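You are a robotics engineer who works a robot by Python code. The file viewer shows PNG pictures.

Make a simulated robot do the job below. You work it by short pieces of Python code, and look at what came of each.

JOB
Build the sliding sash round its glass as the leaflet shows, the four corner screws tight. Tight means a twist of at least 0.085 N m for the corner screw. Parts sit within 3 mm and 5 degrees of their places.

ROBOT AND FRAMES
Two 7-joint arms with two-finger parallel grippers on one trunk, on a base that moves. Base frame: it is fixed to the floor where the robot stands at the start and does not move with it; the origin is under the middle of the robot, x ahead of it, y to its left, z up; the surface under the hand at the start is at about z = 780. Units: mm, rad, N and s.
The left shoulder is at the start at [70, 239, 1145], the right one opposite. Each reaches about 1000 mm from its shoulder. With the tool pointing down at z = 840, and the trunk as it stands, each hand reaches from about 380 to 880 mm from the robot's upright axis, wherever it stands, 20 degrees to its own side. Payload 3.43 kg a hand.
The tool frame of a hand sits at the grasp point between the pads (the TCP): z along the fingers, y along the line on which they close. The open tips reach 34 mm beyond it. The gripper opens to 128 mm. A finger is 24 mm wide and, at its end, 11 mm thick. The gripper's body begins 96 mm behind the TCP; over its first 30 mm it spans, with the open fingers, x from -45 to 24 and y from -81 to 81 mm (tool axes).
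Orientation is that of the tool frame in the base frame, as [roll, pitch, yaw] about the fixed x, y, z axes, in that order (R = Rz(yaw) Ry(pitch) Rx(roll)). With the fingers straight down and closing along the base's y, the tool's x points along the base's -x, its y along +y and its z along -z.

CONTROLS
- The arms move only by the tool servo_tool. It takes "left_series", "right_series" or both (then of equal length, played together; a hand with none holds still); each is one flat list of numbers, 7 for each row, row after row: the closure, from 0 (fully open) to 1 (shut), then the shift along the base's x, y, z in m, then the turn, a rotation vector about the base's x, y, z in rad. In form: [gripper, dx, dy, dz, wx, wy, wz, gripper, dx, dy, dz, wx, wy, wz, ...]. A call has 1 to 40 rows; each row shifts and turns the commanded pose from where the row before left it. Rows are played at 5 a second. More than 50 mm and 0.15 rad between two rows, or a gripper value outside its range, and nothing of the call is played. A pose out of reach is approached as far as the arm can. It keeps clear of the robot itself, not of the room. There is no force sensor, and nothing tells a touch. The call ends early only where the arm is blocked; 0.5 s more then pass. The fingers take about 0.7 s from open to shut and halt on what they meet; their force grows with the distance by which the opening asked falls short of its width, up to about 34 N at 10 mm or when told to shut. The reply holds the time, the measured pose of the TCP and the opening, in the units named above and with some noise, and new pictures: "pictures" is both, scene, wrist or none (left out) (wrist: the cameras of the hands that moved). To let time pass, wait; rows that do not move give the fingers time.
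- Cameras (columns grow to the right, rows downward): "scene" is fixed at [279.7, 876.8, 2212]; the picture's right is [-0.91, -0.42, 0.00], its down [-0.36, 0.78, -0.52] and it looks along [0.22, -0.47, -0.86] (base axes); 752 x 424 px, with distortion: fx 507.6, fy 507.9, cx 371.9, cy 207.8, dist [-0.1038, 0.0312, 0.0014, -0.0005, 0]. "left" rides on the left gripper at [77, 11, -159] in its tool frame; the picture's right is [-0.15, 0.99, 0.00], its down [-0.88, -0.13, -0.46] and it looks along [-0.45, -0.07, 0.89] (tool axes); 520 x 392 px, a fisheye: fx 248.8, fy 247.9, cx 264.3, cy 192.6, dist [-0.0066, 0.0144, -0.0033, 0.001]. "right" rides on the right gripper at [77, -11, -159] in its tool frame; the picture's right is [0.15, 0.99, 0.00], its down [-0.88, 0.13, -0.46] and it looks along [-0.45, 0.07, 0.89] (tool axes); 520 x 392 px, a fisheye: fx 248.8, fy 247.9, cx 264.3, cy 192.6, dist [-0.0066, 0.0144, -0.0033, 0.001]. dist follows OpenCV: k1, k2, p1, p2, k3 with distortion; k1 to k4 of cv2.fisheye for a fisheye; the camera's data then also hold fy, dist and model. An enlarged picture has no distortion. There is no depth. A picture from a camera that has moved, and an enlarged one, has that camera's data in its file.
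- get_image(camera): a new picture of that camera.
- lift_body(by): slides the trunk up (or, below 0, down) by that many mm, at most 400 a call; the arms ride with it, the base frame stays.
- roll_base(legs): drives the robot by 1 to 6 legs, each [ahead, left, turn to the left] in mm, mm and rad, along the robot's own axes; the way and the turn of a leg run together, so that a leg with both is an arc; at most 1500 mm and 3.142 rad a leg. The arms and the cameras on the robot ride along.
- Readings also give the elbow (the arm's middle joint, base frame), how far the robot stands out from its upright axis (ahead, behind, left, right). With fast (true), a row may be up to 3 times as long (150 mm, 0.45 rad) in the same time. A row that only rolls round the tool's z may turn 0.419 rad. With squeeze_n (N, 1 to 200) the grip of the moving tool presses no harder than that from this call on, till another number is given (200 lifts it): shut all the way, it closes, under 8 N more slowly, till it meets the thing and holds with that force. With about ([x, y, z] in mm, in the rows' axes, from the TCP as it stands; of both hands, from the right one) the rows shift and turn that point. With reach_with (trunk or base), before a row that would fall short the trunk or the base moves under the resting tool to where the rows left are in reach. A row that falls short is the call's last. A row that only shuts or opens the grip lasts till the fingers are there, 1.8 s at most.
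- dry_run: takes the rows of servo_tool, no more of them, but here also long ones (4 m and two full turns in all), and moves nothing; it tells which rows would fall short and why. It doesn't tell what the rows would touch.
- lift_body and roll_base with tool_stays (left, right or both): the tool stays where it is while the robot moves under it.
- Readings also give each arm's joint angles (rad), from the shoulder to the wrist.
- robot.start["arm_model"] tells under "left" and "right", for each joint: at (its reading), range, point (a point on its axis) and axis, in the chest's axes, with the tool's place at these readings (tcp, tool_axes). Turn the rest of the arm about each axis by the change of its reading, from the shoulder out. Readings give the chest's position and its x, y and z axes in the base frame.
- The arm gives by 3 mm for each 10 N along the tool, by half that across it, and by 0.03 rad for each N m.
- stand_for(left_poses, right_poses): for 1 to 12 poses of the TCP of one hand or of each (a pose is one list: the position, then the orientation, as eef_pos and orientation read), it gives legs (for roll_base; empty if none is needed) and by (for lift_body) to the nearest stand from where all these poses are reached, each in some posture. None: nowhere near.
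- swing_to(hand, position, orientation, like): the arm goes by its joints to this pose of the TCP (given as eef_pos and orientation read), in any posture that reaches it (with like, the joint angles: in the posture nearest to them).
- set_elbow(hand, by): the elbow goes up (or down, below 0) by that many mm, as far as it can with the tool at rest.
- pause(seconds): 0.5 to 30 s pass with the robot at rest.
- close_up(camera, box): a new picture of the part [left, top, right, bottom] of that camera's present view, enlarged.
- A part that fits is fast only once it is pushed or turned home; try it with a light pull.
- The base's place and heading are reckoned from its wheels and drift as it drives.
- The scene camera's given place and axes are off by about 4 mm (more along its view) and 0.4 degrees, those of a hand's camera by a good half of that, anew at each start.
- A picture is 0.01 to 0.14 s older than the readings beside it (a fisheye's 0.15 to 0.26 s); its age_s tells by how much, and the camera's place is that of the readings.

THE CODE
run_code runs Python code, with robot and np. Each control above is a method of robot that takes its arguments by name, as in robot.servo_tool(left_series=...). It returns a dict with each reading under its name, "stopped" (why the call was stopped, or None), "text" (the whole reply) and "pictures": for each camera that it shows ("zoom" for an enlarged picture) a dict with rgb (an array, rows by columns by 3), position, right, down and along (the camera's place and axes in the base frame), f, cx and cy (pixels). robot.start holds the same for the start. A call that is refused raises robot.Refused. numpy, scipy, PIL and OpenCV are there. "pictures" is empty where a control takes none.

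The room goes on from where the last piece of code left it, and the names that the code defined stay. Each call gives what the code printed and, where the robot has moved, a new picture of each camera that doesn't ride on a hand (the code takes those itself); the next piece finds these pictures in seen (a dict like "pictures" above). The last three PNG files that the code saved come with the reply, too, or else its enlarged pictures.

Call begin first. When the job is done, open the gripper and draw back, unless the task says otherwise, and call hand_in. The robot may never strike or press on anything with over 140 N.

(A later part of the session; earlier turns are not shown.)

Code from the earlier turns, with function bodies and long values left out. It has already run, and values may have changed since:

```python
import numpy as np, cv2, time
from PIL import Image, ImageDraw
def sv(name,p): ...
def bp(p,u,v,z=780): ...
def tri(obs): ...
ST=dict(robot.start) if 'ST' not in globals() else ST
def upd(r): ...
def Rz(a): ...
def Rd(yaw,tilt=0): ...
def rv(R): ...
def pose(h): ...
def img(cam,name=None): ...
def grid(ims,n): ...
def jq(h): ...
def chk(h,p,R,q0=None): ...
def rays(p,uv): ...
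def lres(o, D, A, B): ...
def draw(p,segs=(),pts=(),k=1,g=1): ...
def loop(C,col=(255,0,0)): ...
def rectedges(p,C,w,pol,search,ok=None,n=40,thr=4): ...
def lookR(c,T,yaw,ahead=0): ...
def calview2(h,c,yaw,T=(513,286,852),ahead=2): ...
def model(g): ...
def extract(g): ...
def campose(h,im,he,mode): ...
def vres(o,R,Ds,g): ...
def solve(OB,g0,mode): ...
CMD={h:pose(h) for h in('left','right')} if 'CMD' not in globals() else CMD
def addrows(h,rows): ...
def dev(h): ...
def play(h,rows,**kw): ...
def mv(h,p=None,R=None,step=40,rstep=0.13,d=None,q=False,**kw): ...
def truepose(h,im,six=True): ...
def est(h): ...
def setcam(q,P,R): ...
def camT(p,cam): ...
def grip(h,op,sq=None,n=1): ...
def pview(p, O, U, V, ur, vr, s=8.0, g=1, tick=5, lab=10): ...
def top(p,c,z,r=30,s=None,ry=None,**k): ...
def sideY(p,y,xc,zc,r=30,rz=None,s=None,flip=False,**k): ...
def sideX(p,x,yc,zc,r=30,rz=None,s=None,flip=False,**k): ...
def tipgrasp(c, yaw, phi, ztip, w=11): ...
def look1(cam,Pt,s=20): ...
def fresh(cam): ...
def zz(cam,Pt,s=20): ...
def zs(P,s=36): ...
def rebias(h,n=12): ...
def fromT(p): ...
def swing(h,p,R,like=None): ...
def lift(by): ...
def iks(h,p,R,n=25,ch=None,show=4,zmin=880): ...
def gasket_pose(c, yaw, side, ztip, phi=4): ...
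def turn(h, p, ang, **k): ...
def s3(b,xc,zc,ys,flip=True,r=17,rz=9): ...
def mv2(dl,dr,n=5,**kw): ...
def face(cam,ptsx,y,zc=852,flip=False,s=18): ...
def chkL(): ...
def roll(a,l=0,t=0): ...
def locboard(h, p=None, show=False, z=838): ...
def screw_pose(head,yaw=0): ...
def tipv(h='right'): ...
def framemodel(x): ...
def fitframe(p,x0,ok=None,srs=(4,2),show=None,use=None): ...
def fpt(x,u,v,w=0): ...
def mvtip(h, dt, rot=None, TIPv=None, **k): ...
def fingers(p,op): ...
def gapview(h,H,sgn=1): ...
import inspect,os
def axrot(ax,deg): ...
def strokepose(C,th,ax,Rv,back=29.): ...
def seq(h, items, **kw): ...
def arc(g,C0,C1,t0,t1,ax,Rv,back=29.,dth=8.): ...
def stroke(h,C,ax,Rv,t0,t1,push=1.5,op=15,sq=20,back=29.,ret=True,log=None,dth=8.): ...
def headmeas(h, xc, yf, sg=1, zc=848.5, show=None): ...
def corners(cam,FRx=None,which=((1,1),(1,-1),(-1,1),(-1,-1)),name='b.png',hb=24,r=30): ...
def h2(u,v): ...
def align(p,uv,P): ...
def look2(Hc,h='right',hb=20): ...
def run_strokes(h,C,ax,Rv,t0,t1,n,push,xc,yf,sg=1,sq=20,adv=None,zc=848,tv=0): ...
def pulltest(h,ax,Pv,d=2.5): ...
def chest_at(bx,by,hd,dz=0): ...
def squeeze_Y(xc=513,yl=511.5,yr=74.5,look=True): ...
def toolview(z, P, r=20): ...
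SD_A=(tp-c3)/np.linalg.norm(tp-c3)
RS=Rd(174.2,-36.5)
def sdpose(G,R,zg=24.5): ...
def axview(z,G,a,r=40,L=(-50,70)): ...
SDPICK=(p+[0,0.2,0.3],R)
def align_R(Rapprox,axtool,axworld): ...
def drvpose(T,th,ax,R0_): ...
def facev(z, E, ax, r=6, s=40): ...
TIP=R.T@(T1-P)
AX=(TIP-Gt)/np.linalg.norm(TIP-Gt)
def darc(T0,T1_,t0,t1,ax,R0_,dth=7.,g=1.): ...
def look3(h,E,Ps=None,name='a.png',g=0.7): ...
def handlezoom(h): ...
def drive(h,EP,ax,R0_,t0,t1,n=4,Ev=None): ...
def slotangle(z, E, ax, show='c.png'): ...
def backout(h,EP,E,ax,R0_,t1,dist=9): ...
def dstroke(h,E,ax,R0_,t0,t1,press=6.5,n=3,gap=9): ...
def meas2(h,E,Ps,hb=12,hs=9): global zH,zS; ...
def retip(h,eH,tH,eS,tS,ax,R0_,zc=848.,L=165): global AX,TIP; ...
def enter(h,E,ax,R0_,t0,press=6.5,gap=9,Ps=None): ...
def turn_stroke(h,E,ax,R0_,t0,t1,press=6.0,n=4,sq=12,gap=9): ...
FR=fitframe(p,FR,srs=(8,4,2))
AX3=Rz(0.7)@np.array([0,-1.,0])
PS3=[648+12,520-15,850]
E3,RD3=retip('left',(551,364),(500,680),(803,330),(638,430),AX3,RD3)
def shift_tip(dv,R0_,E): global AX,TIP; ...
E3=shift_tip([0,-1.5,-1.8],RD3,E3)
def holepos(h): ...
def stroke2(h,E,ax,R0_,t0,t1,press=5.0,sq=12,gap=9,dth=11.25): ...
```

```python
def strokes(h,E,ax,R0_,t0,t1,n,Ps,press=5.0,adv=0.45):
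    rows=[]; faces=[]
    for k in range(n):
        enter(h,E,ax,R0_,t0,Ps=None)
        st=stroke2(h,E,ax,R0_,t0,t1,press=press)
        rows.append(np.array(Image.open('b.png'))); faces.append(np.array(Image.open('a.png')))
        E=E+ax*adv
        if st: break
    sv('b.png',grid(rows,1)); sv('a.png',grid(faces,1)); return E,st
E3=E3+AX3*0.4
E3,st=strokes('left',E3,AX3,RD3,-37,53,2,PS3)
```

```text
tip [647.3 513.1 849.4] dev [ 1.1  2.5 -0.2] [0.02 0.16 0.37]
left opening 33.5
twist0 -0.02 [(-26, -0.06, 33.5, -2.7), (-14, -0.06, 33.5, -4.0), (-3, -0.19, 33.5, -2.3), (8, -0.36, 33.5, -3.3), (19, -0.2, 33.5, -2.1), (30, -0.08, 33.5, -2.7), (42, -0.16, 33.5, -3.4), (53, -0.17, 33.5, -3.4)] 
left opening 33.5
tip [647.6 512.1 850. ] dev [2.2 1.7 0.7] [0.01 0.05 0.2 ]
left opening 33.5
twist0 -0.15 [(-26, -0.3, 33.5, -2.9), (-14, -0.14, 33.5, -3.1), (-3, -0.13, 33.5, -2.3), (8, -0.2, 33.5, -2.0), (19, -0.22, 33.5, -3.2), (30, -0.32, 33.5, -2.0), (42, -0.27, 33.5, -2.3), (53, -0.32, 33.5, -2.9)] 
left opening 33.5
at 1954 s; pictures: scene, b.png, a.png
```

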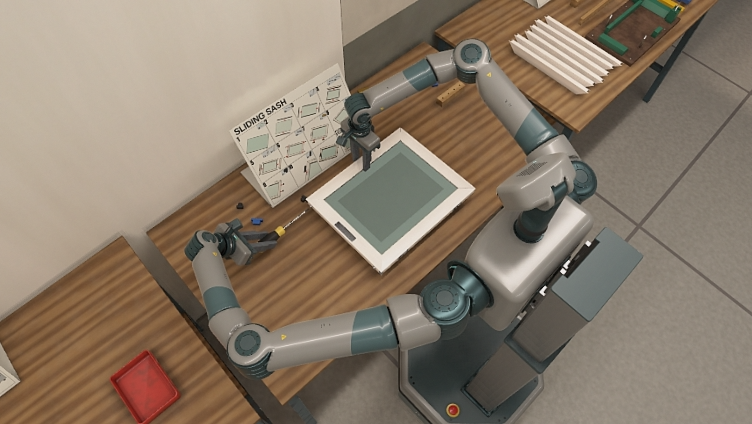

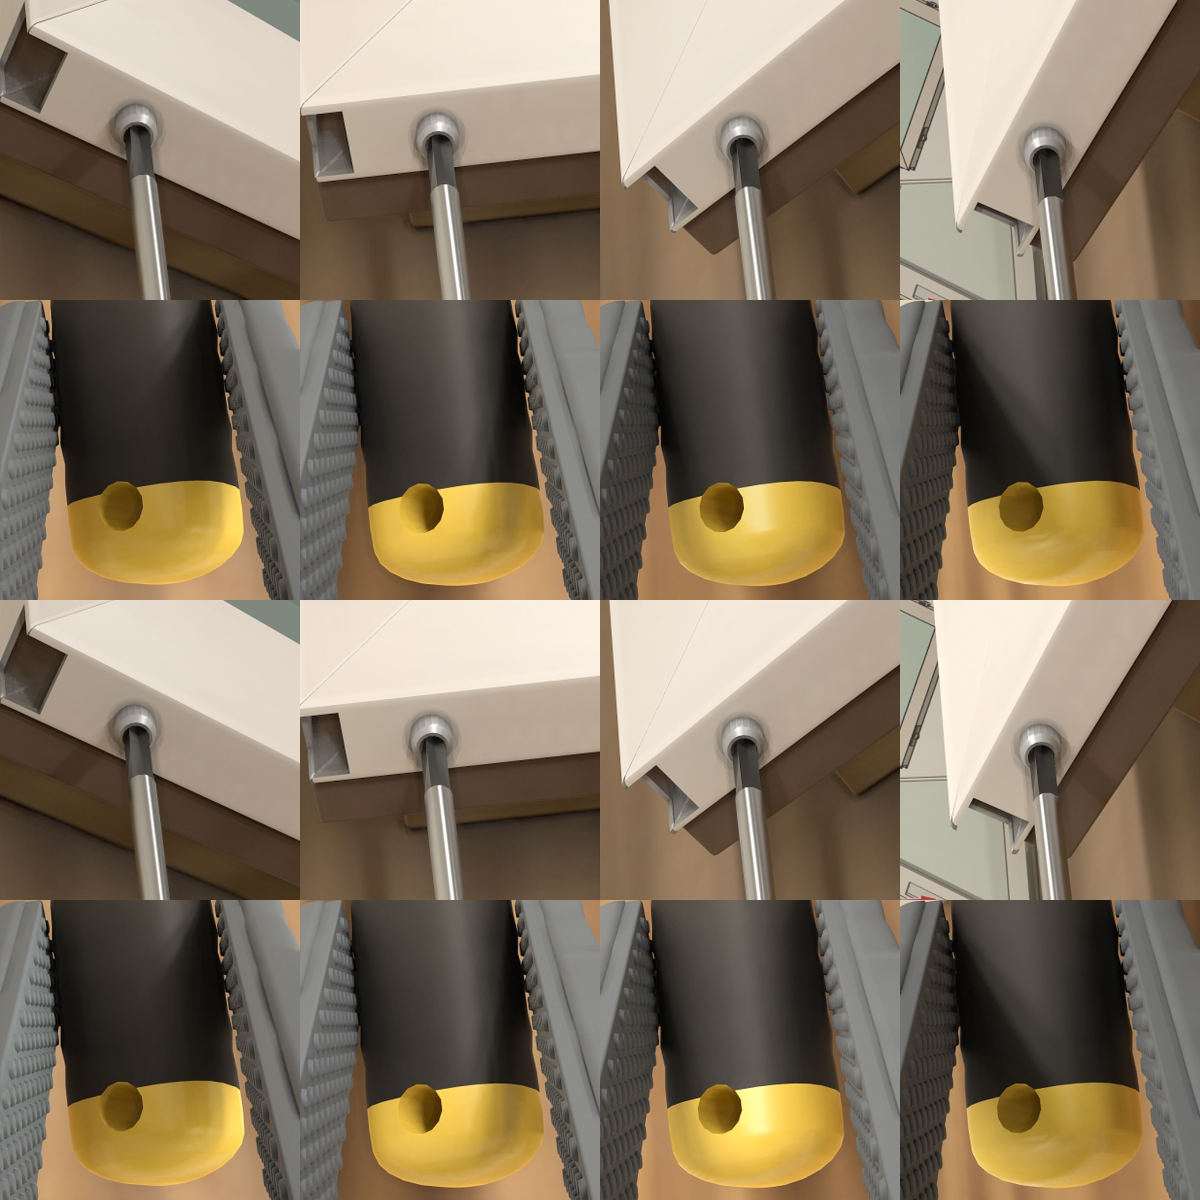

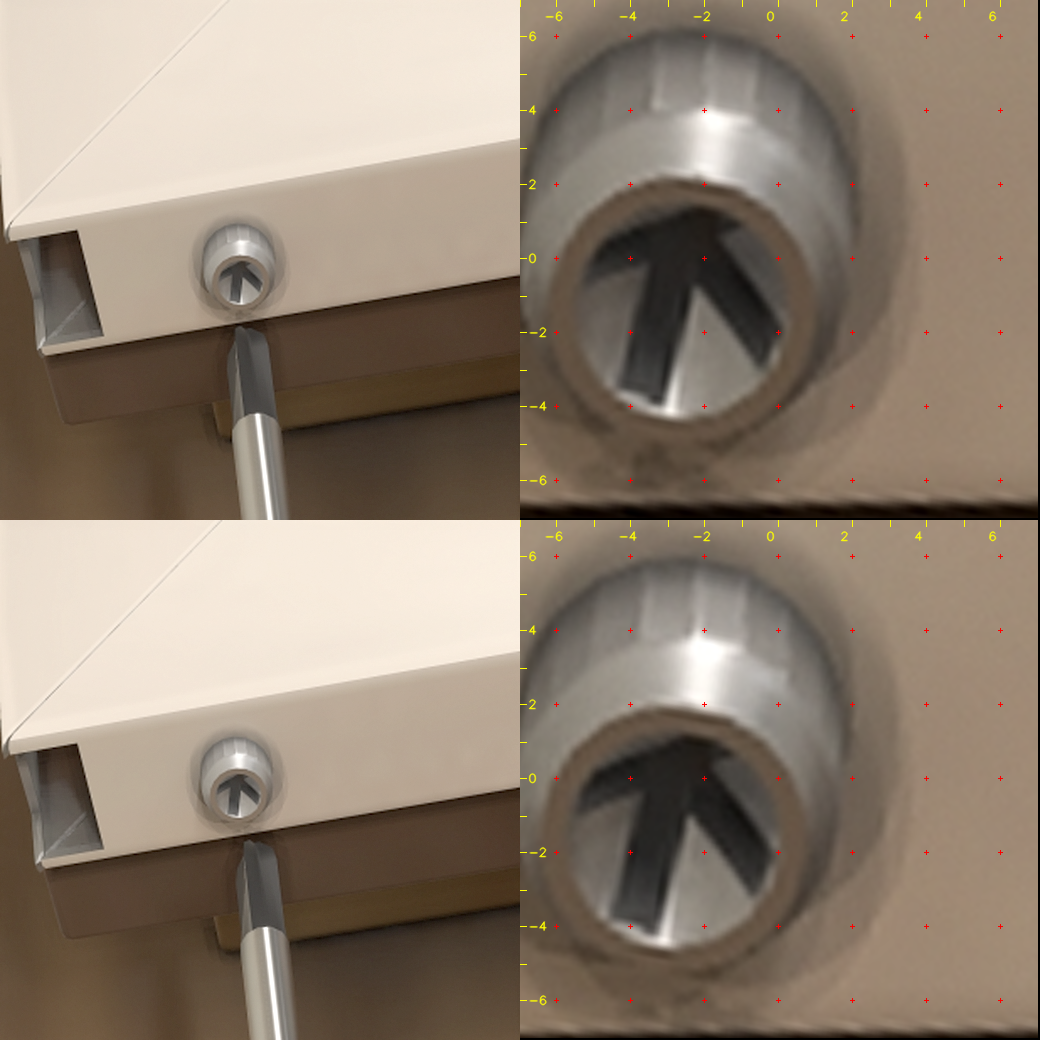

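```python
E3,st=strokes('left',E3,AX3,RD3,-37,53,3,PS3); print(st)
```

```text
tip [649.4 513.7 850.1] dev [2.2 3.2 0. ] [-0.16  0.12  0.45]
left opening 33.7
twist0 -0.23 [(-26, -0.09, 33.7, -3.4), (-14, -0.24, 33.7, -3.2), (-3, -0.61, 33.7, -2.8), (8, -0.84, 33.8, -2.0), (19, -0.84, 32.9, -1.6)] STALL
left opening 32.6
True
at 1974 s; pictures: scene, b.png, a.png
```

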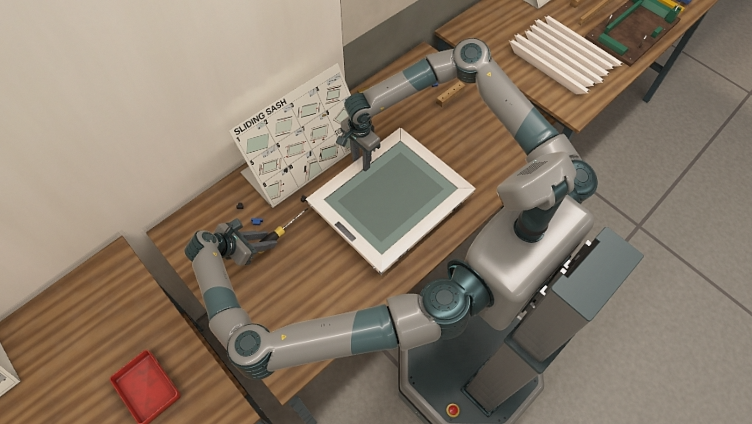

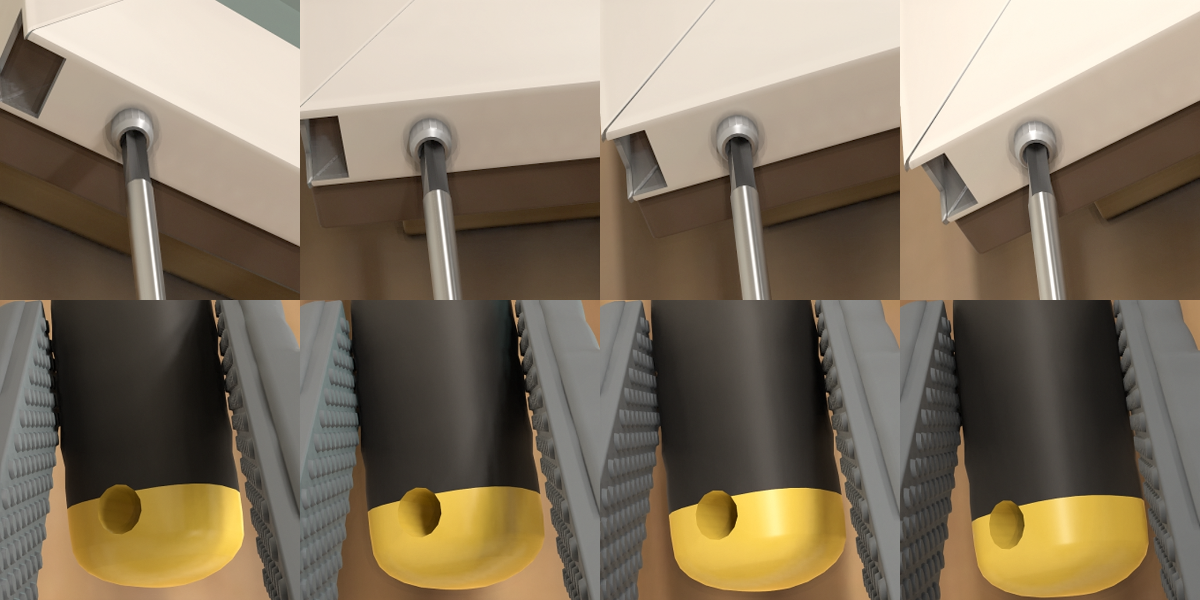

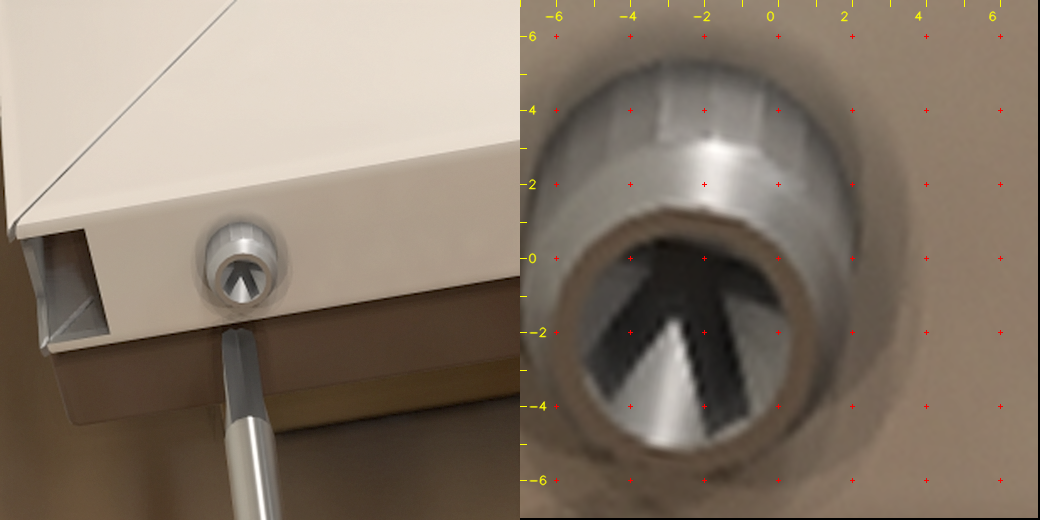

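```python
mv('left',d=[0,25,0]); mv('left',d=[0,10,100])
grip('right',58); mv('right',d=[0,0,50]); mv('right',[560,200,1020],Rd(-90))
roll(-170,40)
for h in CMD: rebias(h,1) if False else None
CMD['left']=pose('left'); CMD['right']=pose('right'); print(CMD['left'][0],CMD['right'][0])
RP=align_R(RS,AX,SD_A); pP=SDPICK[0]+[8,3,0]
print(np.degrees(rv(RP@RS.T)))
mv('left',[440,700,960],Rd(130,-38)); mv('left',pP+[0,0,90],RP); mv('left',pP+[0,0,20],RP); robot.pause(seconds=0.6)
t,a=tipv('left'); z=zz('left',t-a*90,110); sv('a.png',draw(z,[(t,t-a*200)],k=2)); print(t,a)
S0=img('scene'); sv('b.png',zs([530,610,800],45))
```

```text
left cmd [643.8 723.3 868.8] dev [ 2.4 -1.  -1.4] [-0.24  0.1   0.18] op 32.6
left cmd [643.8 733.3 968.8] dev [ 2.3 -0.3 -2. ] [-0.24  0.15  0.25] op 32.6
right opening 57.6
right cmd [658.7 290.  938.3] dev [-1.   0.2 -1. ] [-0.23  0.15 -0.12] op 57.6
right cmd [ 560.  200. 1020.] dev [-0.3  0.4  0. ] [-0.11  0.09  0.13] op 57.6
left dev [-2.92  3.56  1.16] [-0.24  0.02  0.31]
right dev [-3.54  4.33  1.7 ] [-0.11  0.02  0.24]
base [-146.   342.3    0. ] 0.63
[473.253 772.784 970.   ] [ 389.321  240.185 1021.7  ]
[-0.111 -1.095  0.015]
left cmd [440. 700. 960.] dev [ 2.6  0.1 -1.3] [-0.17  0.31 -0.06] op 32.6
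left cmd [448.5 623.7 907.2] dev [ 1.6  0.1 -0.6] [0.09 0.18 0.11] op 32.6
left cmd [448.5 623.7 837.2] dev [ 0.5 -1.4 -1.5] [-0.01  0.19 -0.08] op 32.6
[621.156 604.755 804.091] [ 0.992 -0.102 -0.074]
at 1988 s; pictures: scene, a.png, b.png
```

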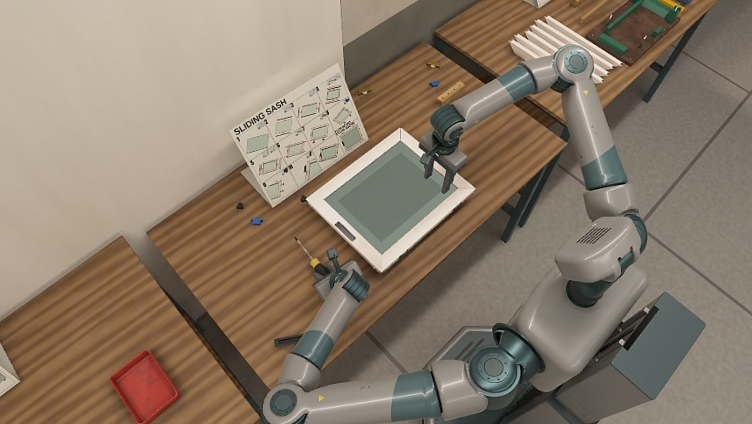

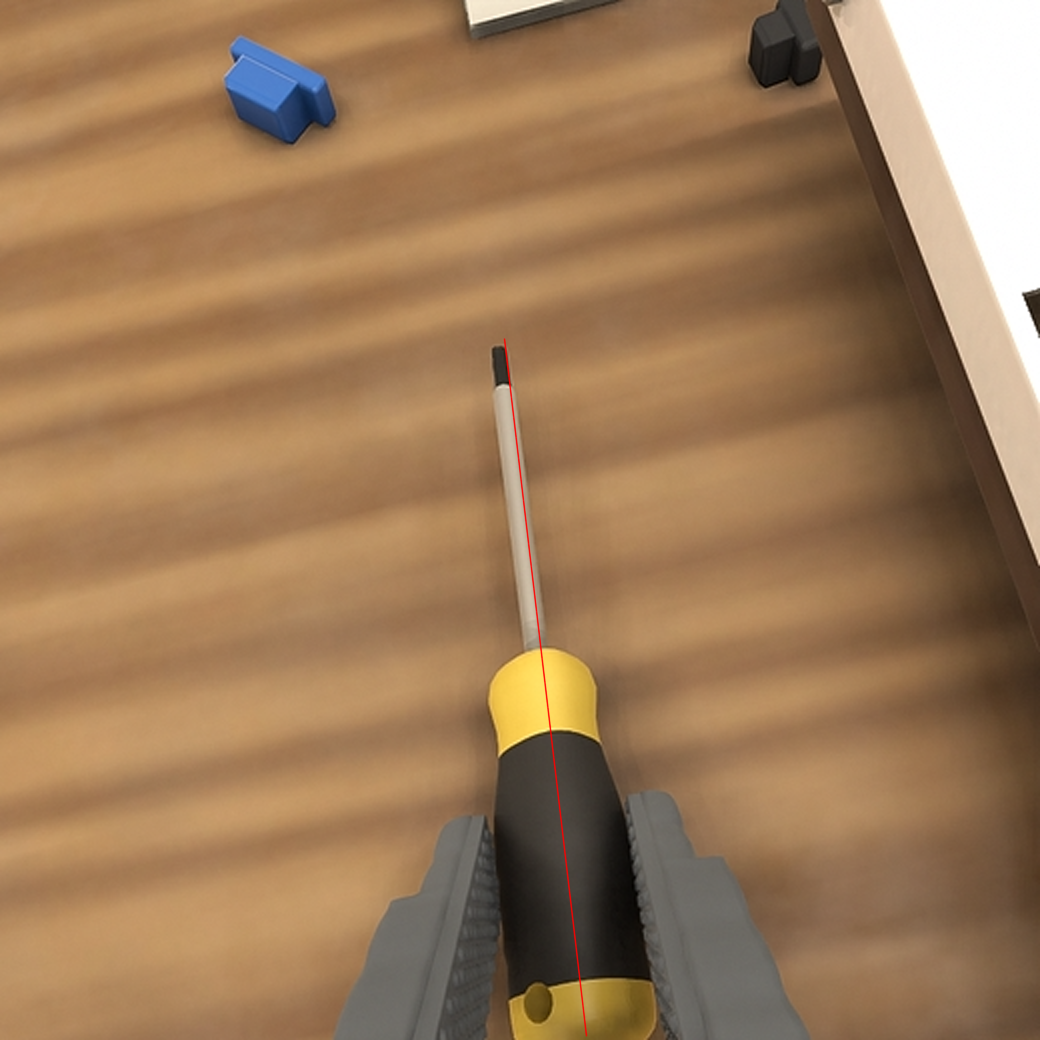

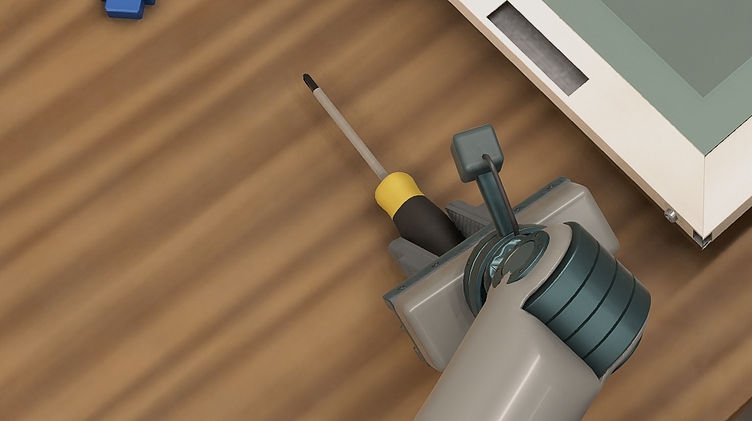

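```python
mv('left',d=[0,0,-15],step=6); mv('left',d=[0,0,-2]); mv('left',d=[0,0,-1.5]); mv('left',d=[0,0,-1.0])
grip('left',0,sq=8); grip('left',38,sq=20); robot.pause(seconds=0.7); grip('left',52); robot.pause(seconds=0.7)
z=zz('left',[500,615,796],110); sv('a.png',top(z,[525,612],796,r=125,ry=40,s=4,tick=5,lab=20))
mv('left',d=[-15,0,60]); mv('left',[380,760,1020],Rd(130,-10)); mv('left',[330,860,1020],Rd(70,0))
```

```text
left cmd [448.5 623.7 822.2] dev [ 1.3 -1.3  0.3] [-0.05  0.25 -0.11] op 32.6
left cmd [448.5 623.7 820.2] dev [ 1.2 -1.3  2.2] [ 0.03  0.01 -0.15] op 32.6
left cmd [448.5 623.7 818.7] dev [ 1.1 -1.4  3.6] [ 0.04 -0.33 -0.12] op 32.6
left cmd [448.5 623.7 817.7] dev [ 1.1 -1.4  4.6] [ 0.07 -0.45 -0.08] op 32.6
left opening 33.1
left opening 38.0
left opening 51.7
left cmd [433.5 623.7 877.7] dev [ 2.1 -0.2 -0.5] [0.3  0.04 0.06] op 51.7
left cmd [ 380.  760. 1020.] dev [ 2.5 -0.9 -1.2] [-0.11  0.09 -0.16] op 51.7
left cmd [ 330.  860. 1020.] dev [ 1.5 -0.4 -0.8] [-0.18 -0.15 -0.07] op 51.7
at 1999 s; pictures: scene, a.png
```

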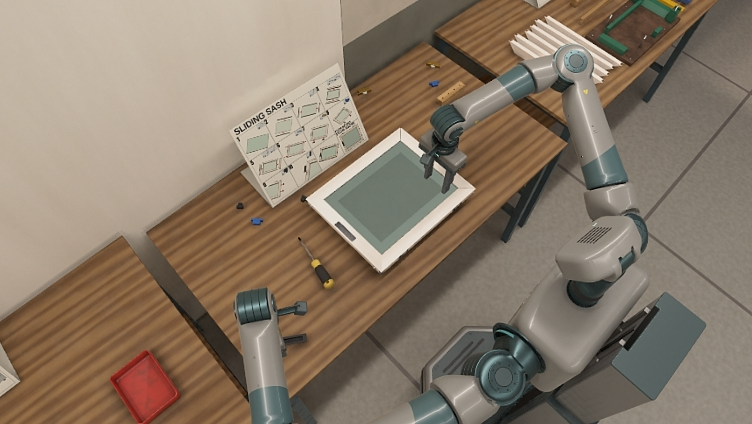

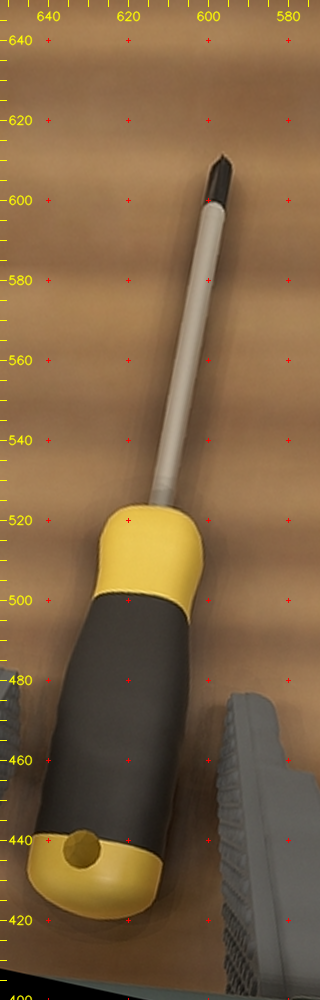

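```python
SD_A=np.array([np.cos(np.radians(-9.5)),np.sin(np.radians(-9.5)),-0.06]); SD_A/=np.linalg.norm(SD_A)
G0=np.array([461,623.3,797.0]); RS=Rd(170.5,-36.5); p,R=sdpose(G0,RS)
q=chk('right',[440,450,1000],Rd(-140)); q=chk('right',[440,600,950],Rd(-185,-20),q); q=chk('right',p,R,q)
grip('right',52)
mv('right',[440,450,1000],Rd(-140)); mv('right',[440,610,950],Rd(-185,-20)); mv('right',p+[0,0,45],R); mv('right',p+[0,0,18],R); robot.pause(seconds=0.6)
z=zz('right',G0+[50,0,0],110)
sv('a.png',axview(z,G0,SD_A,L=(-50,175))); print(est('right')[0]-p,z['position'],jq('right'))
```

```text
[ 2.013 -0.008 -1.974  1.416 -1.047  1.279  0.568] err 0.0 elbow [ 315.  146. 1317.] wrist [ 440.  450. 1236.]
[ 1.962 -0.371 -2.01   1.235 -1.369  1.192  1.65 ] err 0.0 elbow [ 285.  296. 1281.] wrist [ 360.  607. 1172.]
[ 1.231 -0.371 -1.571  1.215 -2.54   1.657  1.725] err 8.5 elbow [ 286.  298. 1016.] wrist [ 307.  636. 1007.]
right opening 51.4
right cmd [ 440.  450. 1000.] dev [ 1.5 -1.4  0.6] [-0.21  0.2  -0.24] op 51.4
right cmd [440. 610. 950.] dev [ 1.3 -2.8  0.4] [ 0.06  0.34 -0.37] op 51.4
right cmd [446.6 625.7 861.7] dev [ 2.1  0.6 -1. ] [ 0.    0.18 -0.2 ] op 51.4
right cmd [446.6 625.7 834.7] dev [ 0.3 -1.  -0.3] [-0.03  0.01 -0.32] op 51.4
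[ 0.182 -0.629 17.817] [ 418.454  640.622 1006.435] [ 1.381 -0.403 -1.689  1.201 -2.34   1.625  1.822]
at 2007 s; pictures: scene, a.png
```

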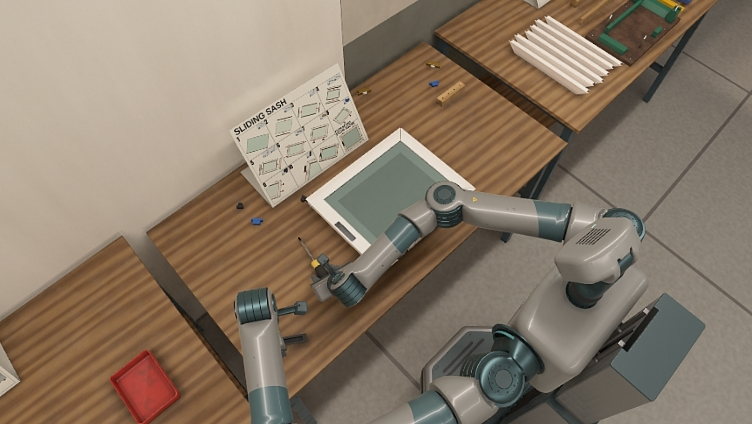

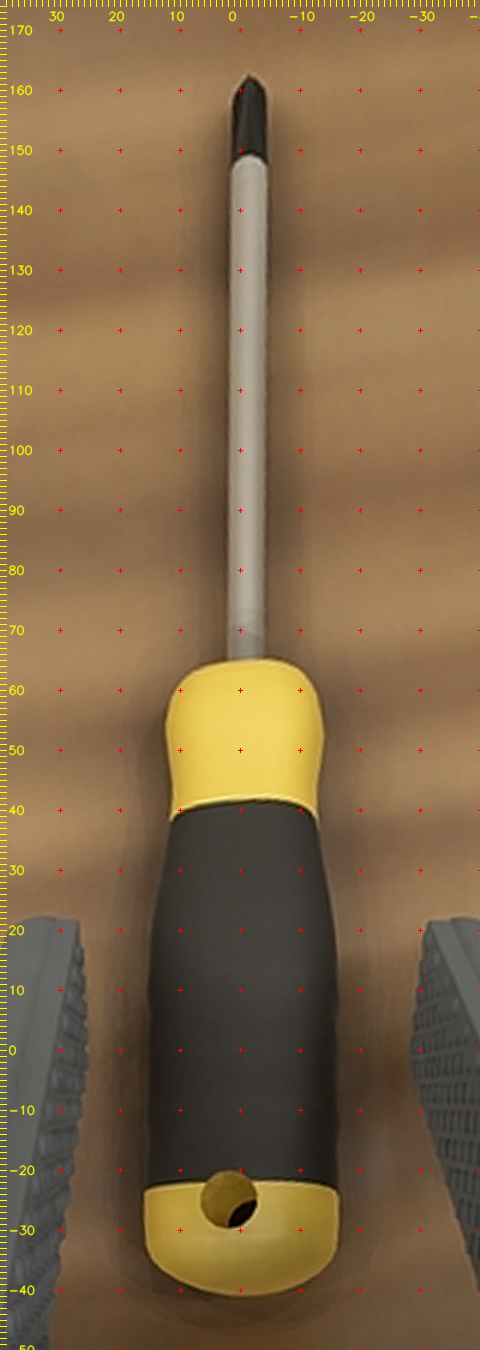

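```python
G0=G0-3*SD_A; p,R=sdpose(G0,RS); SDPICK_R=(p+[0,0.5,0.3],R)
mv('right',*SDPICK_R,step=6); robot.pause(seconds=0.5); grip('right',0,sq=30); robot.pause(seconds=0.5)
SD_T2=G0+SD_A*165.5+[-0.2,-1.4,0]
P,Rt=est('right'); TIP=Rt.T@(SD_T2-P); AX=Rt.T@SD_A; print(TIP,AX,dev('right'),jq('right'))
mv('right',d=[0,0,30],step=10); mv('right',d=[0,-10,90]); robot.pause(seconds=0.5)
t,a=tipv('right'); z=zz('right',t-a*80,100); sv('a.png',draw(z,[(t,t-a*200)],k=2))
```

```text
right cmd [443.7 626.7 817.2] dev [0.5 0.2 0.2] [ 0.05  0.17 -0.06] op 51.4
right opening 32.3
[126.896   1.82  130.719] [ 0.767 -0.001  0.641] (array([ 0.303,  0.267, -0.274]), array([-0.108,  0.079, -0.1  ])) [ 1.243 -0.407 -1.578  1.18  -2.524  1.688  1.733]
right cmd [443.7 626.7 847.2] dev [ 0.1 -1.  -0.2] [-0.13  0.26 -0.19] op 32.3
right cmd [443.7 616.7 937.2] dev [ 0.8  0.8 -0.6] [-0.13  0.26 -0.19] op 32.3
at 2012 s; pictures: scene, a.png
```

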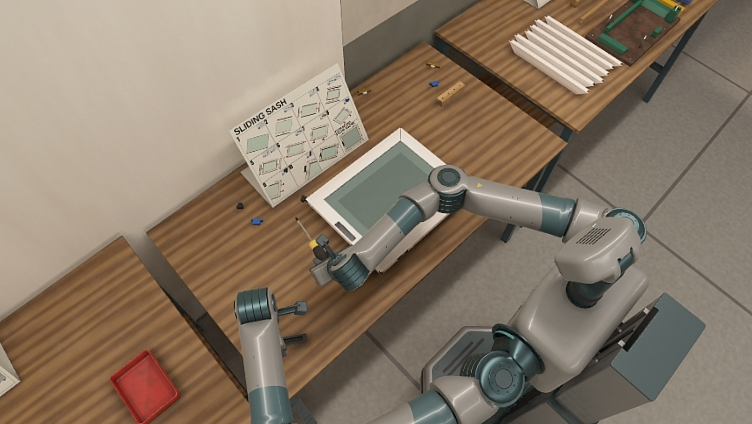

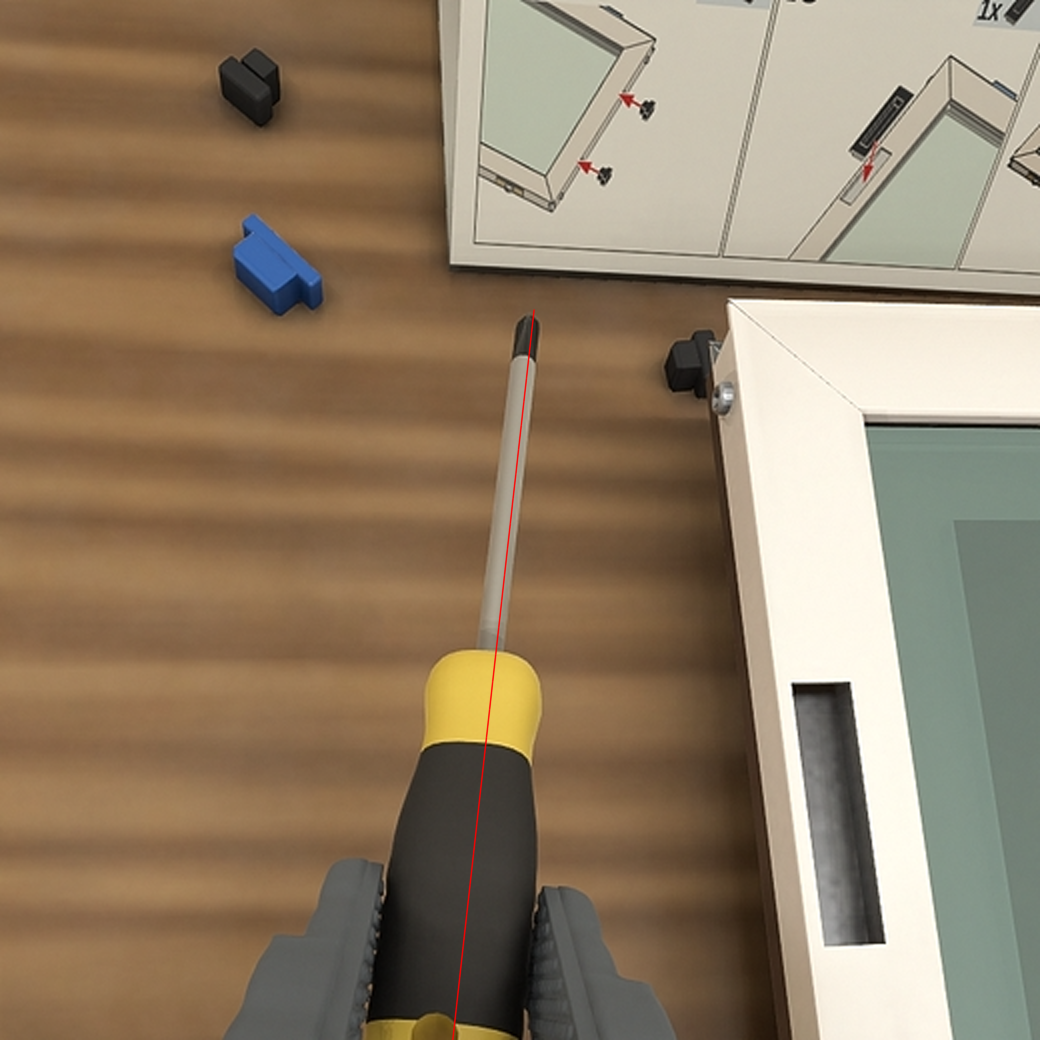

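```python
TIP=TIP+[-1.2,-1.0,0.8]
mv('right',[420,420,1020],Rd(-170,-36)); mv('right',[400,100,1020],Rd(-130,-38)); mv('right',[370,-130,980],Rd(-89.3,-40))
mv('left',[420,560,1060],Rd(30)); mv('left',[490,330,1080],Rd(0)); robot.pause(seconds=0.6)
p=img('left'); FR=fitframe(p,FR,srs=(8,4,2))
corners('left')
```

```text
right cmd [ 420.  420. 1020.] dev [ 0.9  1.5 -0.1] [ 0.08 -0.03  0.25] op 32.3
right cmd [ 400.  100. 1020.] dev [-0.9  0.6  1.2] [-0.22  0.03 -0.24] op 32.3
right cmd [ 370. -130.  980.] dev [-1.1  1.  -0.7] [-0.07  0.2  -0.23] op 32.3
left cmd [ 420.  560. 1060.] dev [ 1.5  0.9 -2.3] [ 0.04  0.22 -0.  ] op 51.7
left cmd [ 490.  330. 1080.] dev [ 1.8  1.1 -0.1] [-0.03 -0.06 -0.15] op 51.7
frame [507.23 301.35   0.78 857.42] [(1, 0, 16), (1, 1, 14), (1, 2, 40), (1, 3, 23)] 0.23
at 2025 s; pictures: scene, b.png
```

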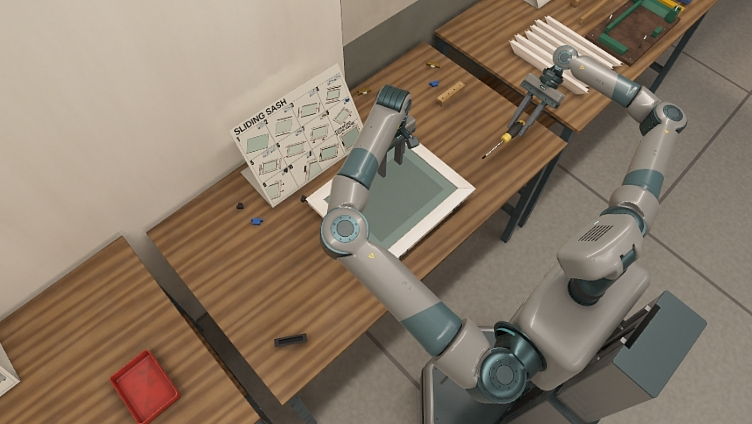

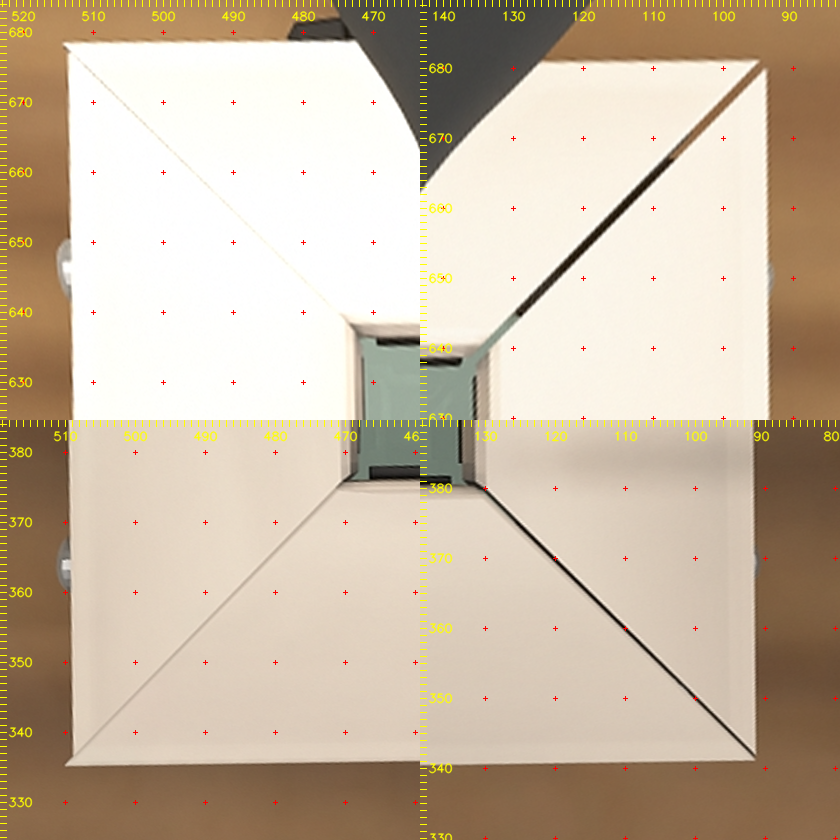

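```python
RH=Rd(90.8); grip('left',56)
mv('left',[380,320,980],Rd(50)); mv('left',[357.3,320,930],RH); mv('left',[357.3,320,898],RH); robot.pause(seconds=0.6)
z=zz('left',[358,310,857],50)
sv('a.png',top(z,[358,310],857,r=40,s=9,tick=1)); print(est('left')[0],z['position'],jq('left'))
```

```text
left opening 56.4
left cmd [380. 320. 980.] dev [ 3.1  0.1 -1.4] [-0.05 -0.15  0.11] op 56.4
left cmd [357.3 320.  930. ] dev [ 1.9  1.3 -0.8] [ 0.12 -0.09 -0.35] op 56.4
left cmd [357.3 320.  898. ] dev [ 1.8  1.6 -0.6] [ 0.11  0.04 -0.35] op 56.4
[358.438 320.985 897.628] [ 350.641  243.72  1058.632] [ 1.669  0.232 -1.716  1.878 -1.518  1.426  0.059]
at 2031 s; pictures: scene, a.png
```

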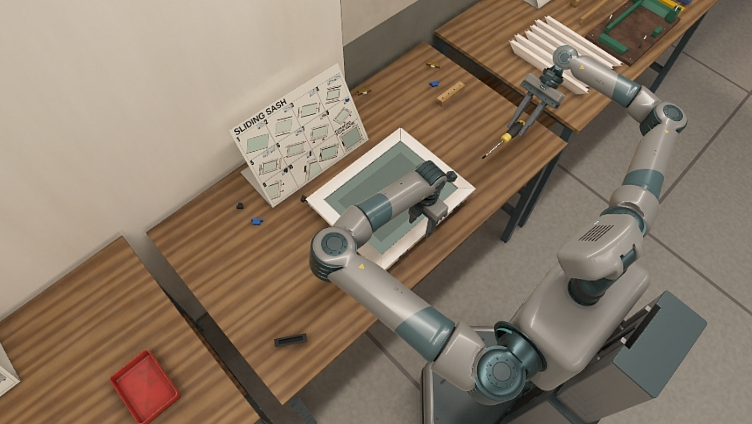

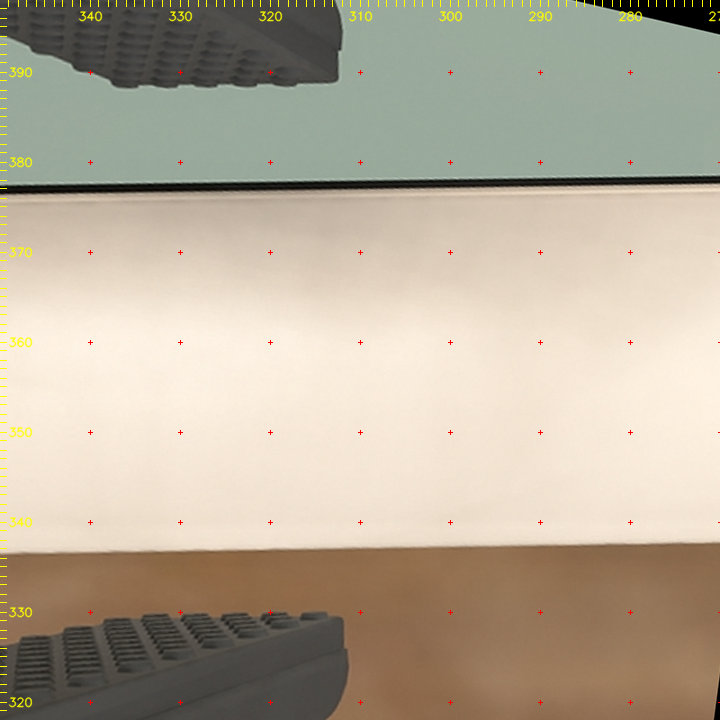

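```python
mv('left',[355.4,320,888.3],Rd(91.0)); grip('left',0,sq=20); print(dev('left'))
AX1=Rz(0.8)@np.array([0,1.,0]); RD1=align_R(Rd(-89.2,-40),AX,AX1); E1=np.array([368.3,86.5,848.])
q=jq('right')
for th in(0,25,47,0,-25,-47): print(th,end=' '); q=chk('right',*drvpose(E1,th,AX1,RD1),q)
p,R=drvpose(E1+[0,-22,0],0,AX1,RD1); mv('right',p+[0,0,40],R); mv('right',p,R); mv('right',d=[0,6,0]); robot.pause(seconds=0.6)
S0=img('scene'); PS1=[368+12,72-15,850]
meas2('right',E1,PS1,hb=14)
```

```text
left cmd [355.4 320.  888.3] dev [ 2.5  0.4 -0.5] [0.05 0.15 0.02] op 56.4
left opening 39.9
(array([ 2.71 ,  0.646, -0.5  ]), array([-0.057, -0.035, -0.038]))
0 [ 1.167  1.36  -1.334  1.632 -0.965  1.281 -1.461] err 0.0 elbow [  44. -307. 1104.] wrist [ 372. -246. 1049.]
25 [ 1.255  1.152 -1.409  1.322 -0.904  1.674 -1.263] err 0.0 elbow [ 124. -272. 1086.] wrist [ 457. -244. 1031.]
47 [ 1.299  0.956 -1.549  0.98  -0.798  1.977 -1.163] err 0.0 elbow [ 193. -224. 1071.] wrist [ 519. -244.  986.]
0 [ 1.255  1.364 -1.442  1.632 -0.944  1.262 -1.475] err 0.0 elbow [  45. -308. 1111.] wrist [ 372. -246. 1049.]
-25 [ 1.181  1.542 -1.488  1.853 -0.902  0.809 -1.817] err 0.0 elbow [ -27. -323. 1129.] wrist [ 287. -247. 1030.]
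-47 [ 1.195  1.633 -1.683  1.95  -0.499  0.442 -2.519] err 0.0 elbow [ -66. -326. 1138.] wrist [ 225. -248.  984.]
right cmd [ 369.8 -116.3  908.3] dev [-1.  -0.2  0.3] [ 0.04  0.2  -0.25] op 32.3
right cmd [ 369.8 -116.3  868.3] dev [-0.   0.9  1.2] [ 0.04  0.2  -0.25] op 32.3
right cmd [ 369.8 -110.3  868.3] dev [ 0.1 -0.   0.7] [ 0.04  0.2  -0.25] op 32.3
model tip [368.9  70.5 848.5]
at 2036 s; pictures: scene, a.png, b.png
```

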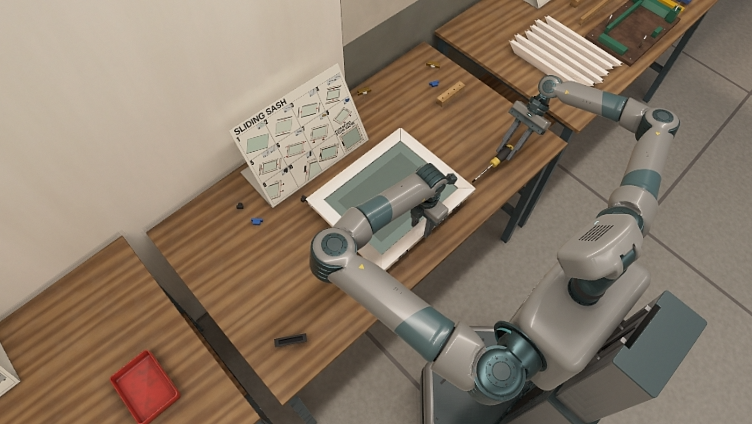

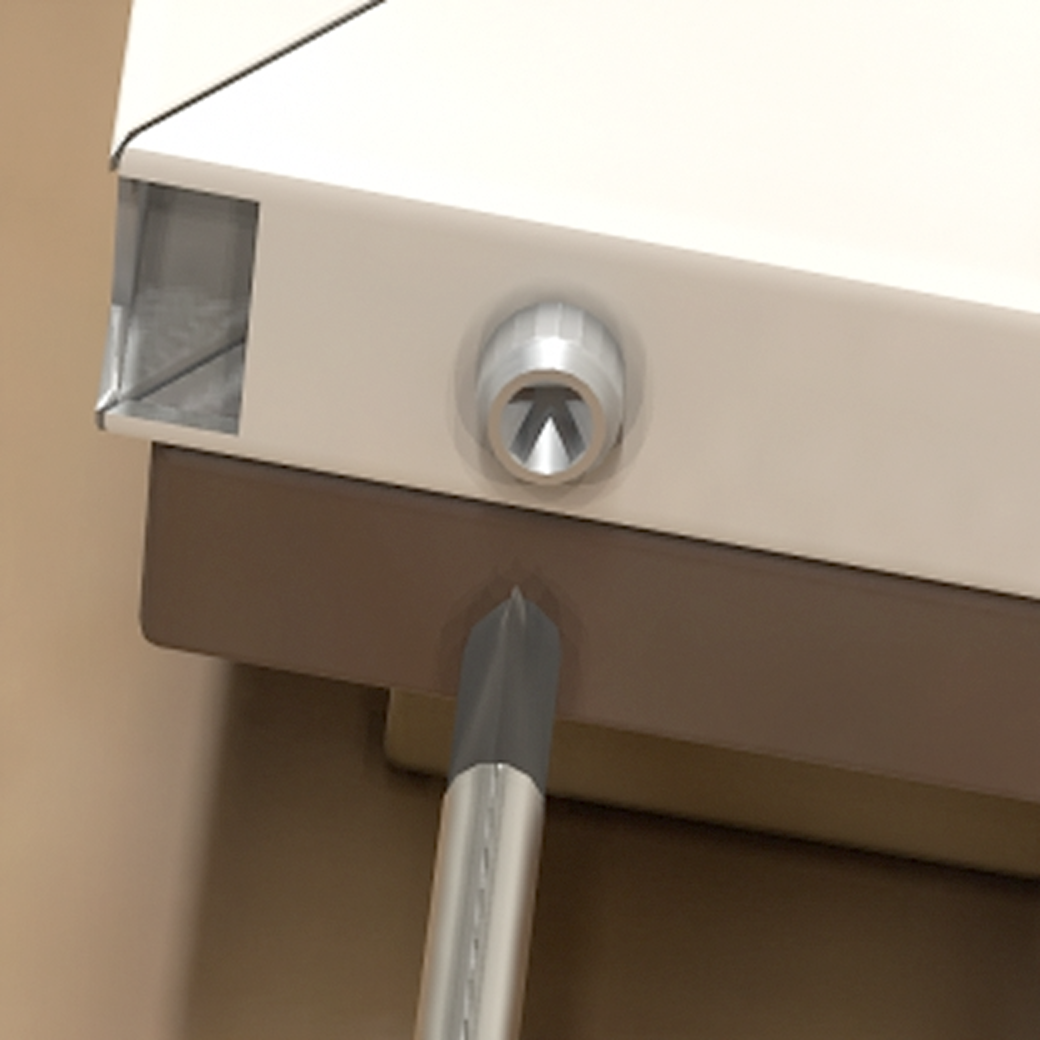

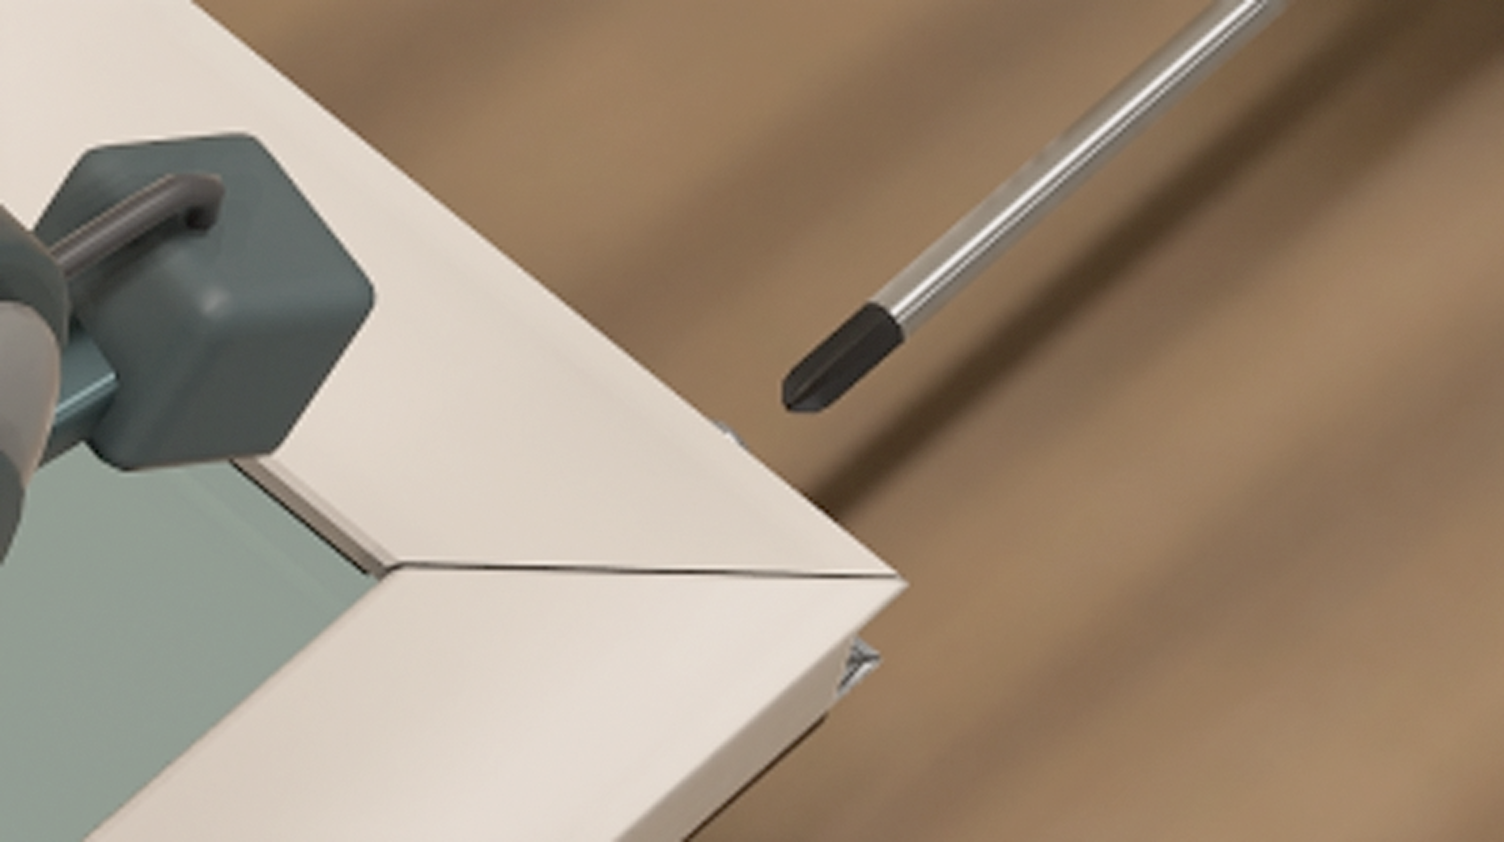

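```python
def retip2(h,eH,tH,cH,cS,tS,ax,R0_,zc=848.,L=165):
    global TIP,AX
    Eh=bp(zH,*h2(*eH),zc); Pc=bp(zH,*h2(*cH),zc+8.3); z2=align(zS,h2(*cS),Pc); T1,e1=tri([(zH,*h2(*tH)),(z2,*h2(*tS))])
    P,R=zH['tool']; Gt=TIP-AX*L; old=TIP.copy(); TIP=R.T@(T1-P); AX=(TIP-Gt)/np.linalg.norm(TIP-Gt)
    print('head',Eh.round(1),'corner',Pc.round(1),'head-tip',(Eh-T1).round(1),e1,'TIP change',(TIP-old).round(1))
    pc,Rc=CMD[h]; Ecmd=pc+Rc@TIP+(Eh-T1)
    return Ecmd,align_R(R0_,AX,ax)
E1,RD1=retip2('right',(548,427),(515,600),(112,153),(907,581),(792,403),AX1,RD1); print(E1)
sv('c.png',facev(zH,bp(zH,*h2(548,427),848),AX1))
enter('right',E1,AX1,RD1,-47,Ps=PS1);
```

```text
head [369.7  83.2 848. ] corner [341.7  86.8 856.3] head-tip [ 0.7 11.4  1.6] [0.05, 0.05] TIP change [-0.4  0.1  2.5]
[369.033  83.224 847.46 ]
tip [368.6  86.2 847.9] dev [-1.1 -0.9 -0.1] [ 0.22  0.   -0.11]
at 2041 s; pictures: scene, c.png, a.png
```

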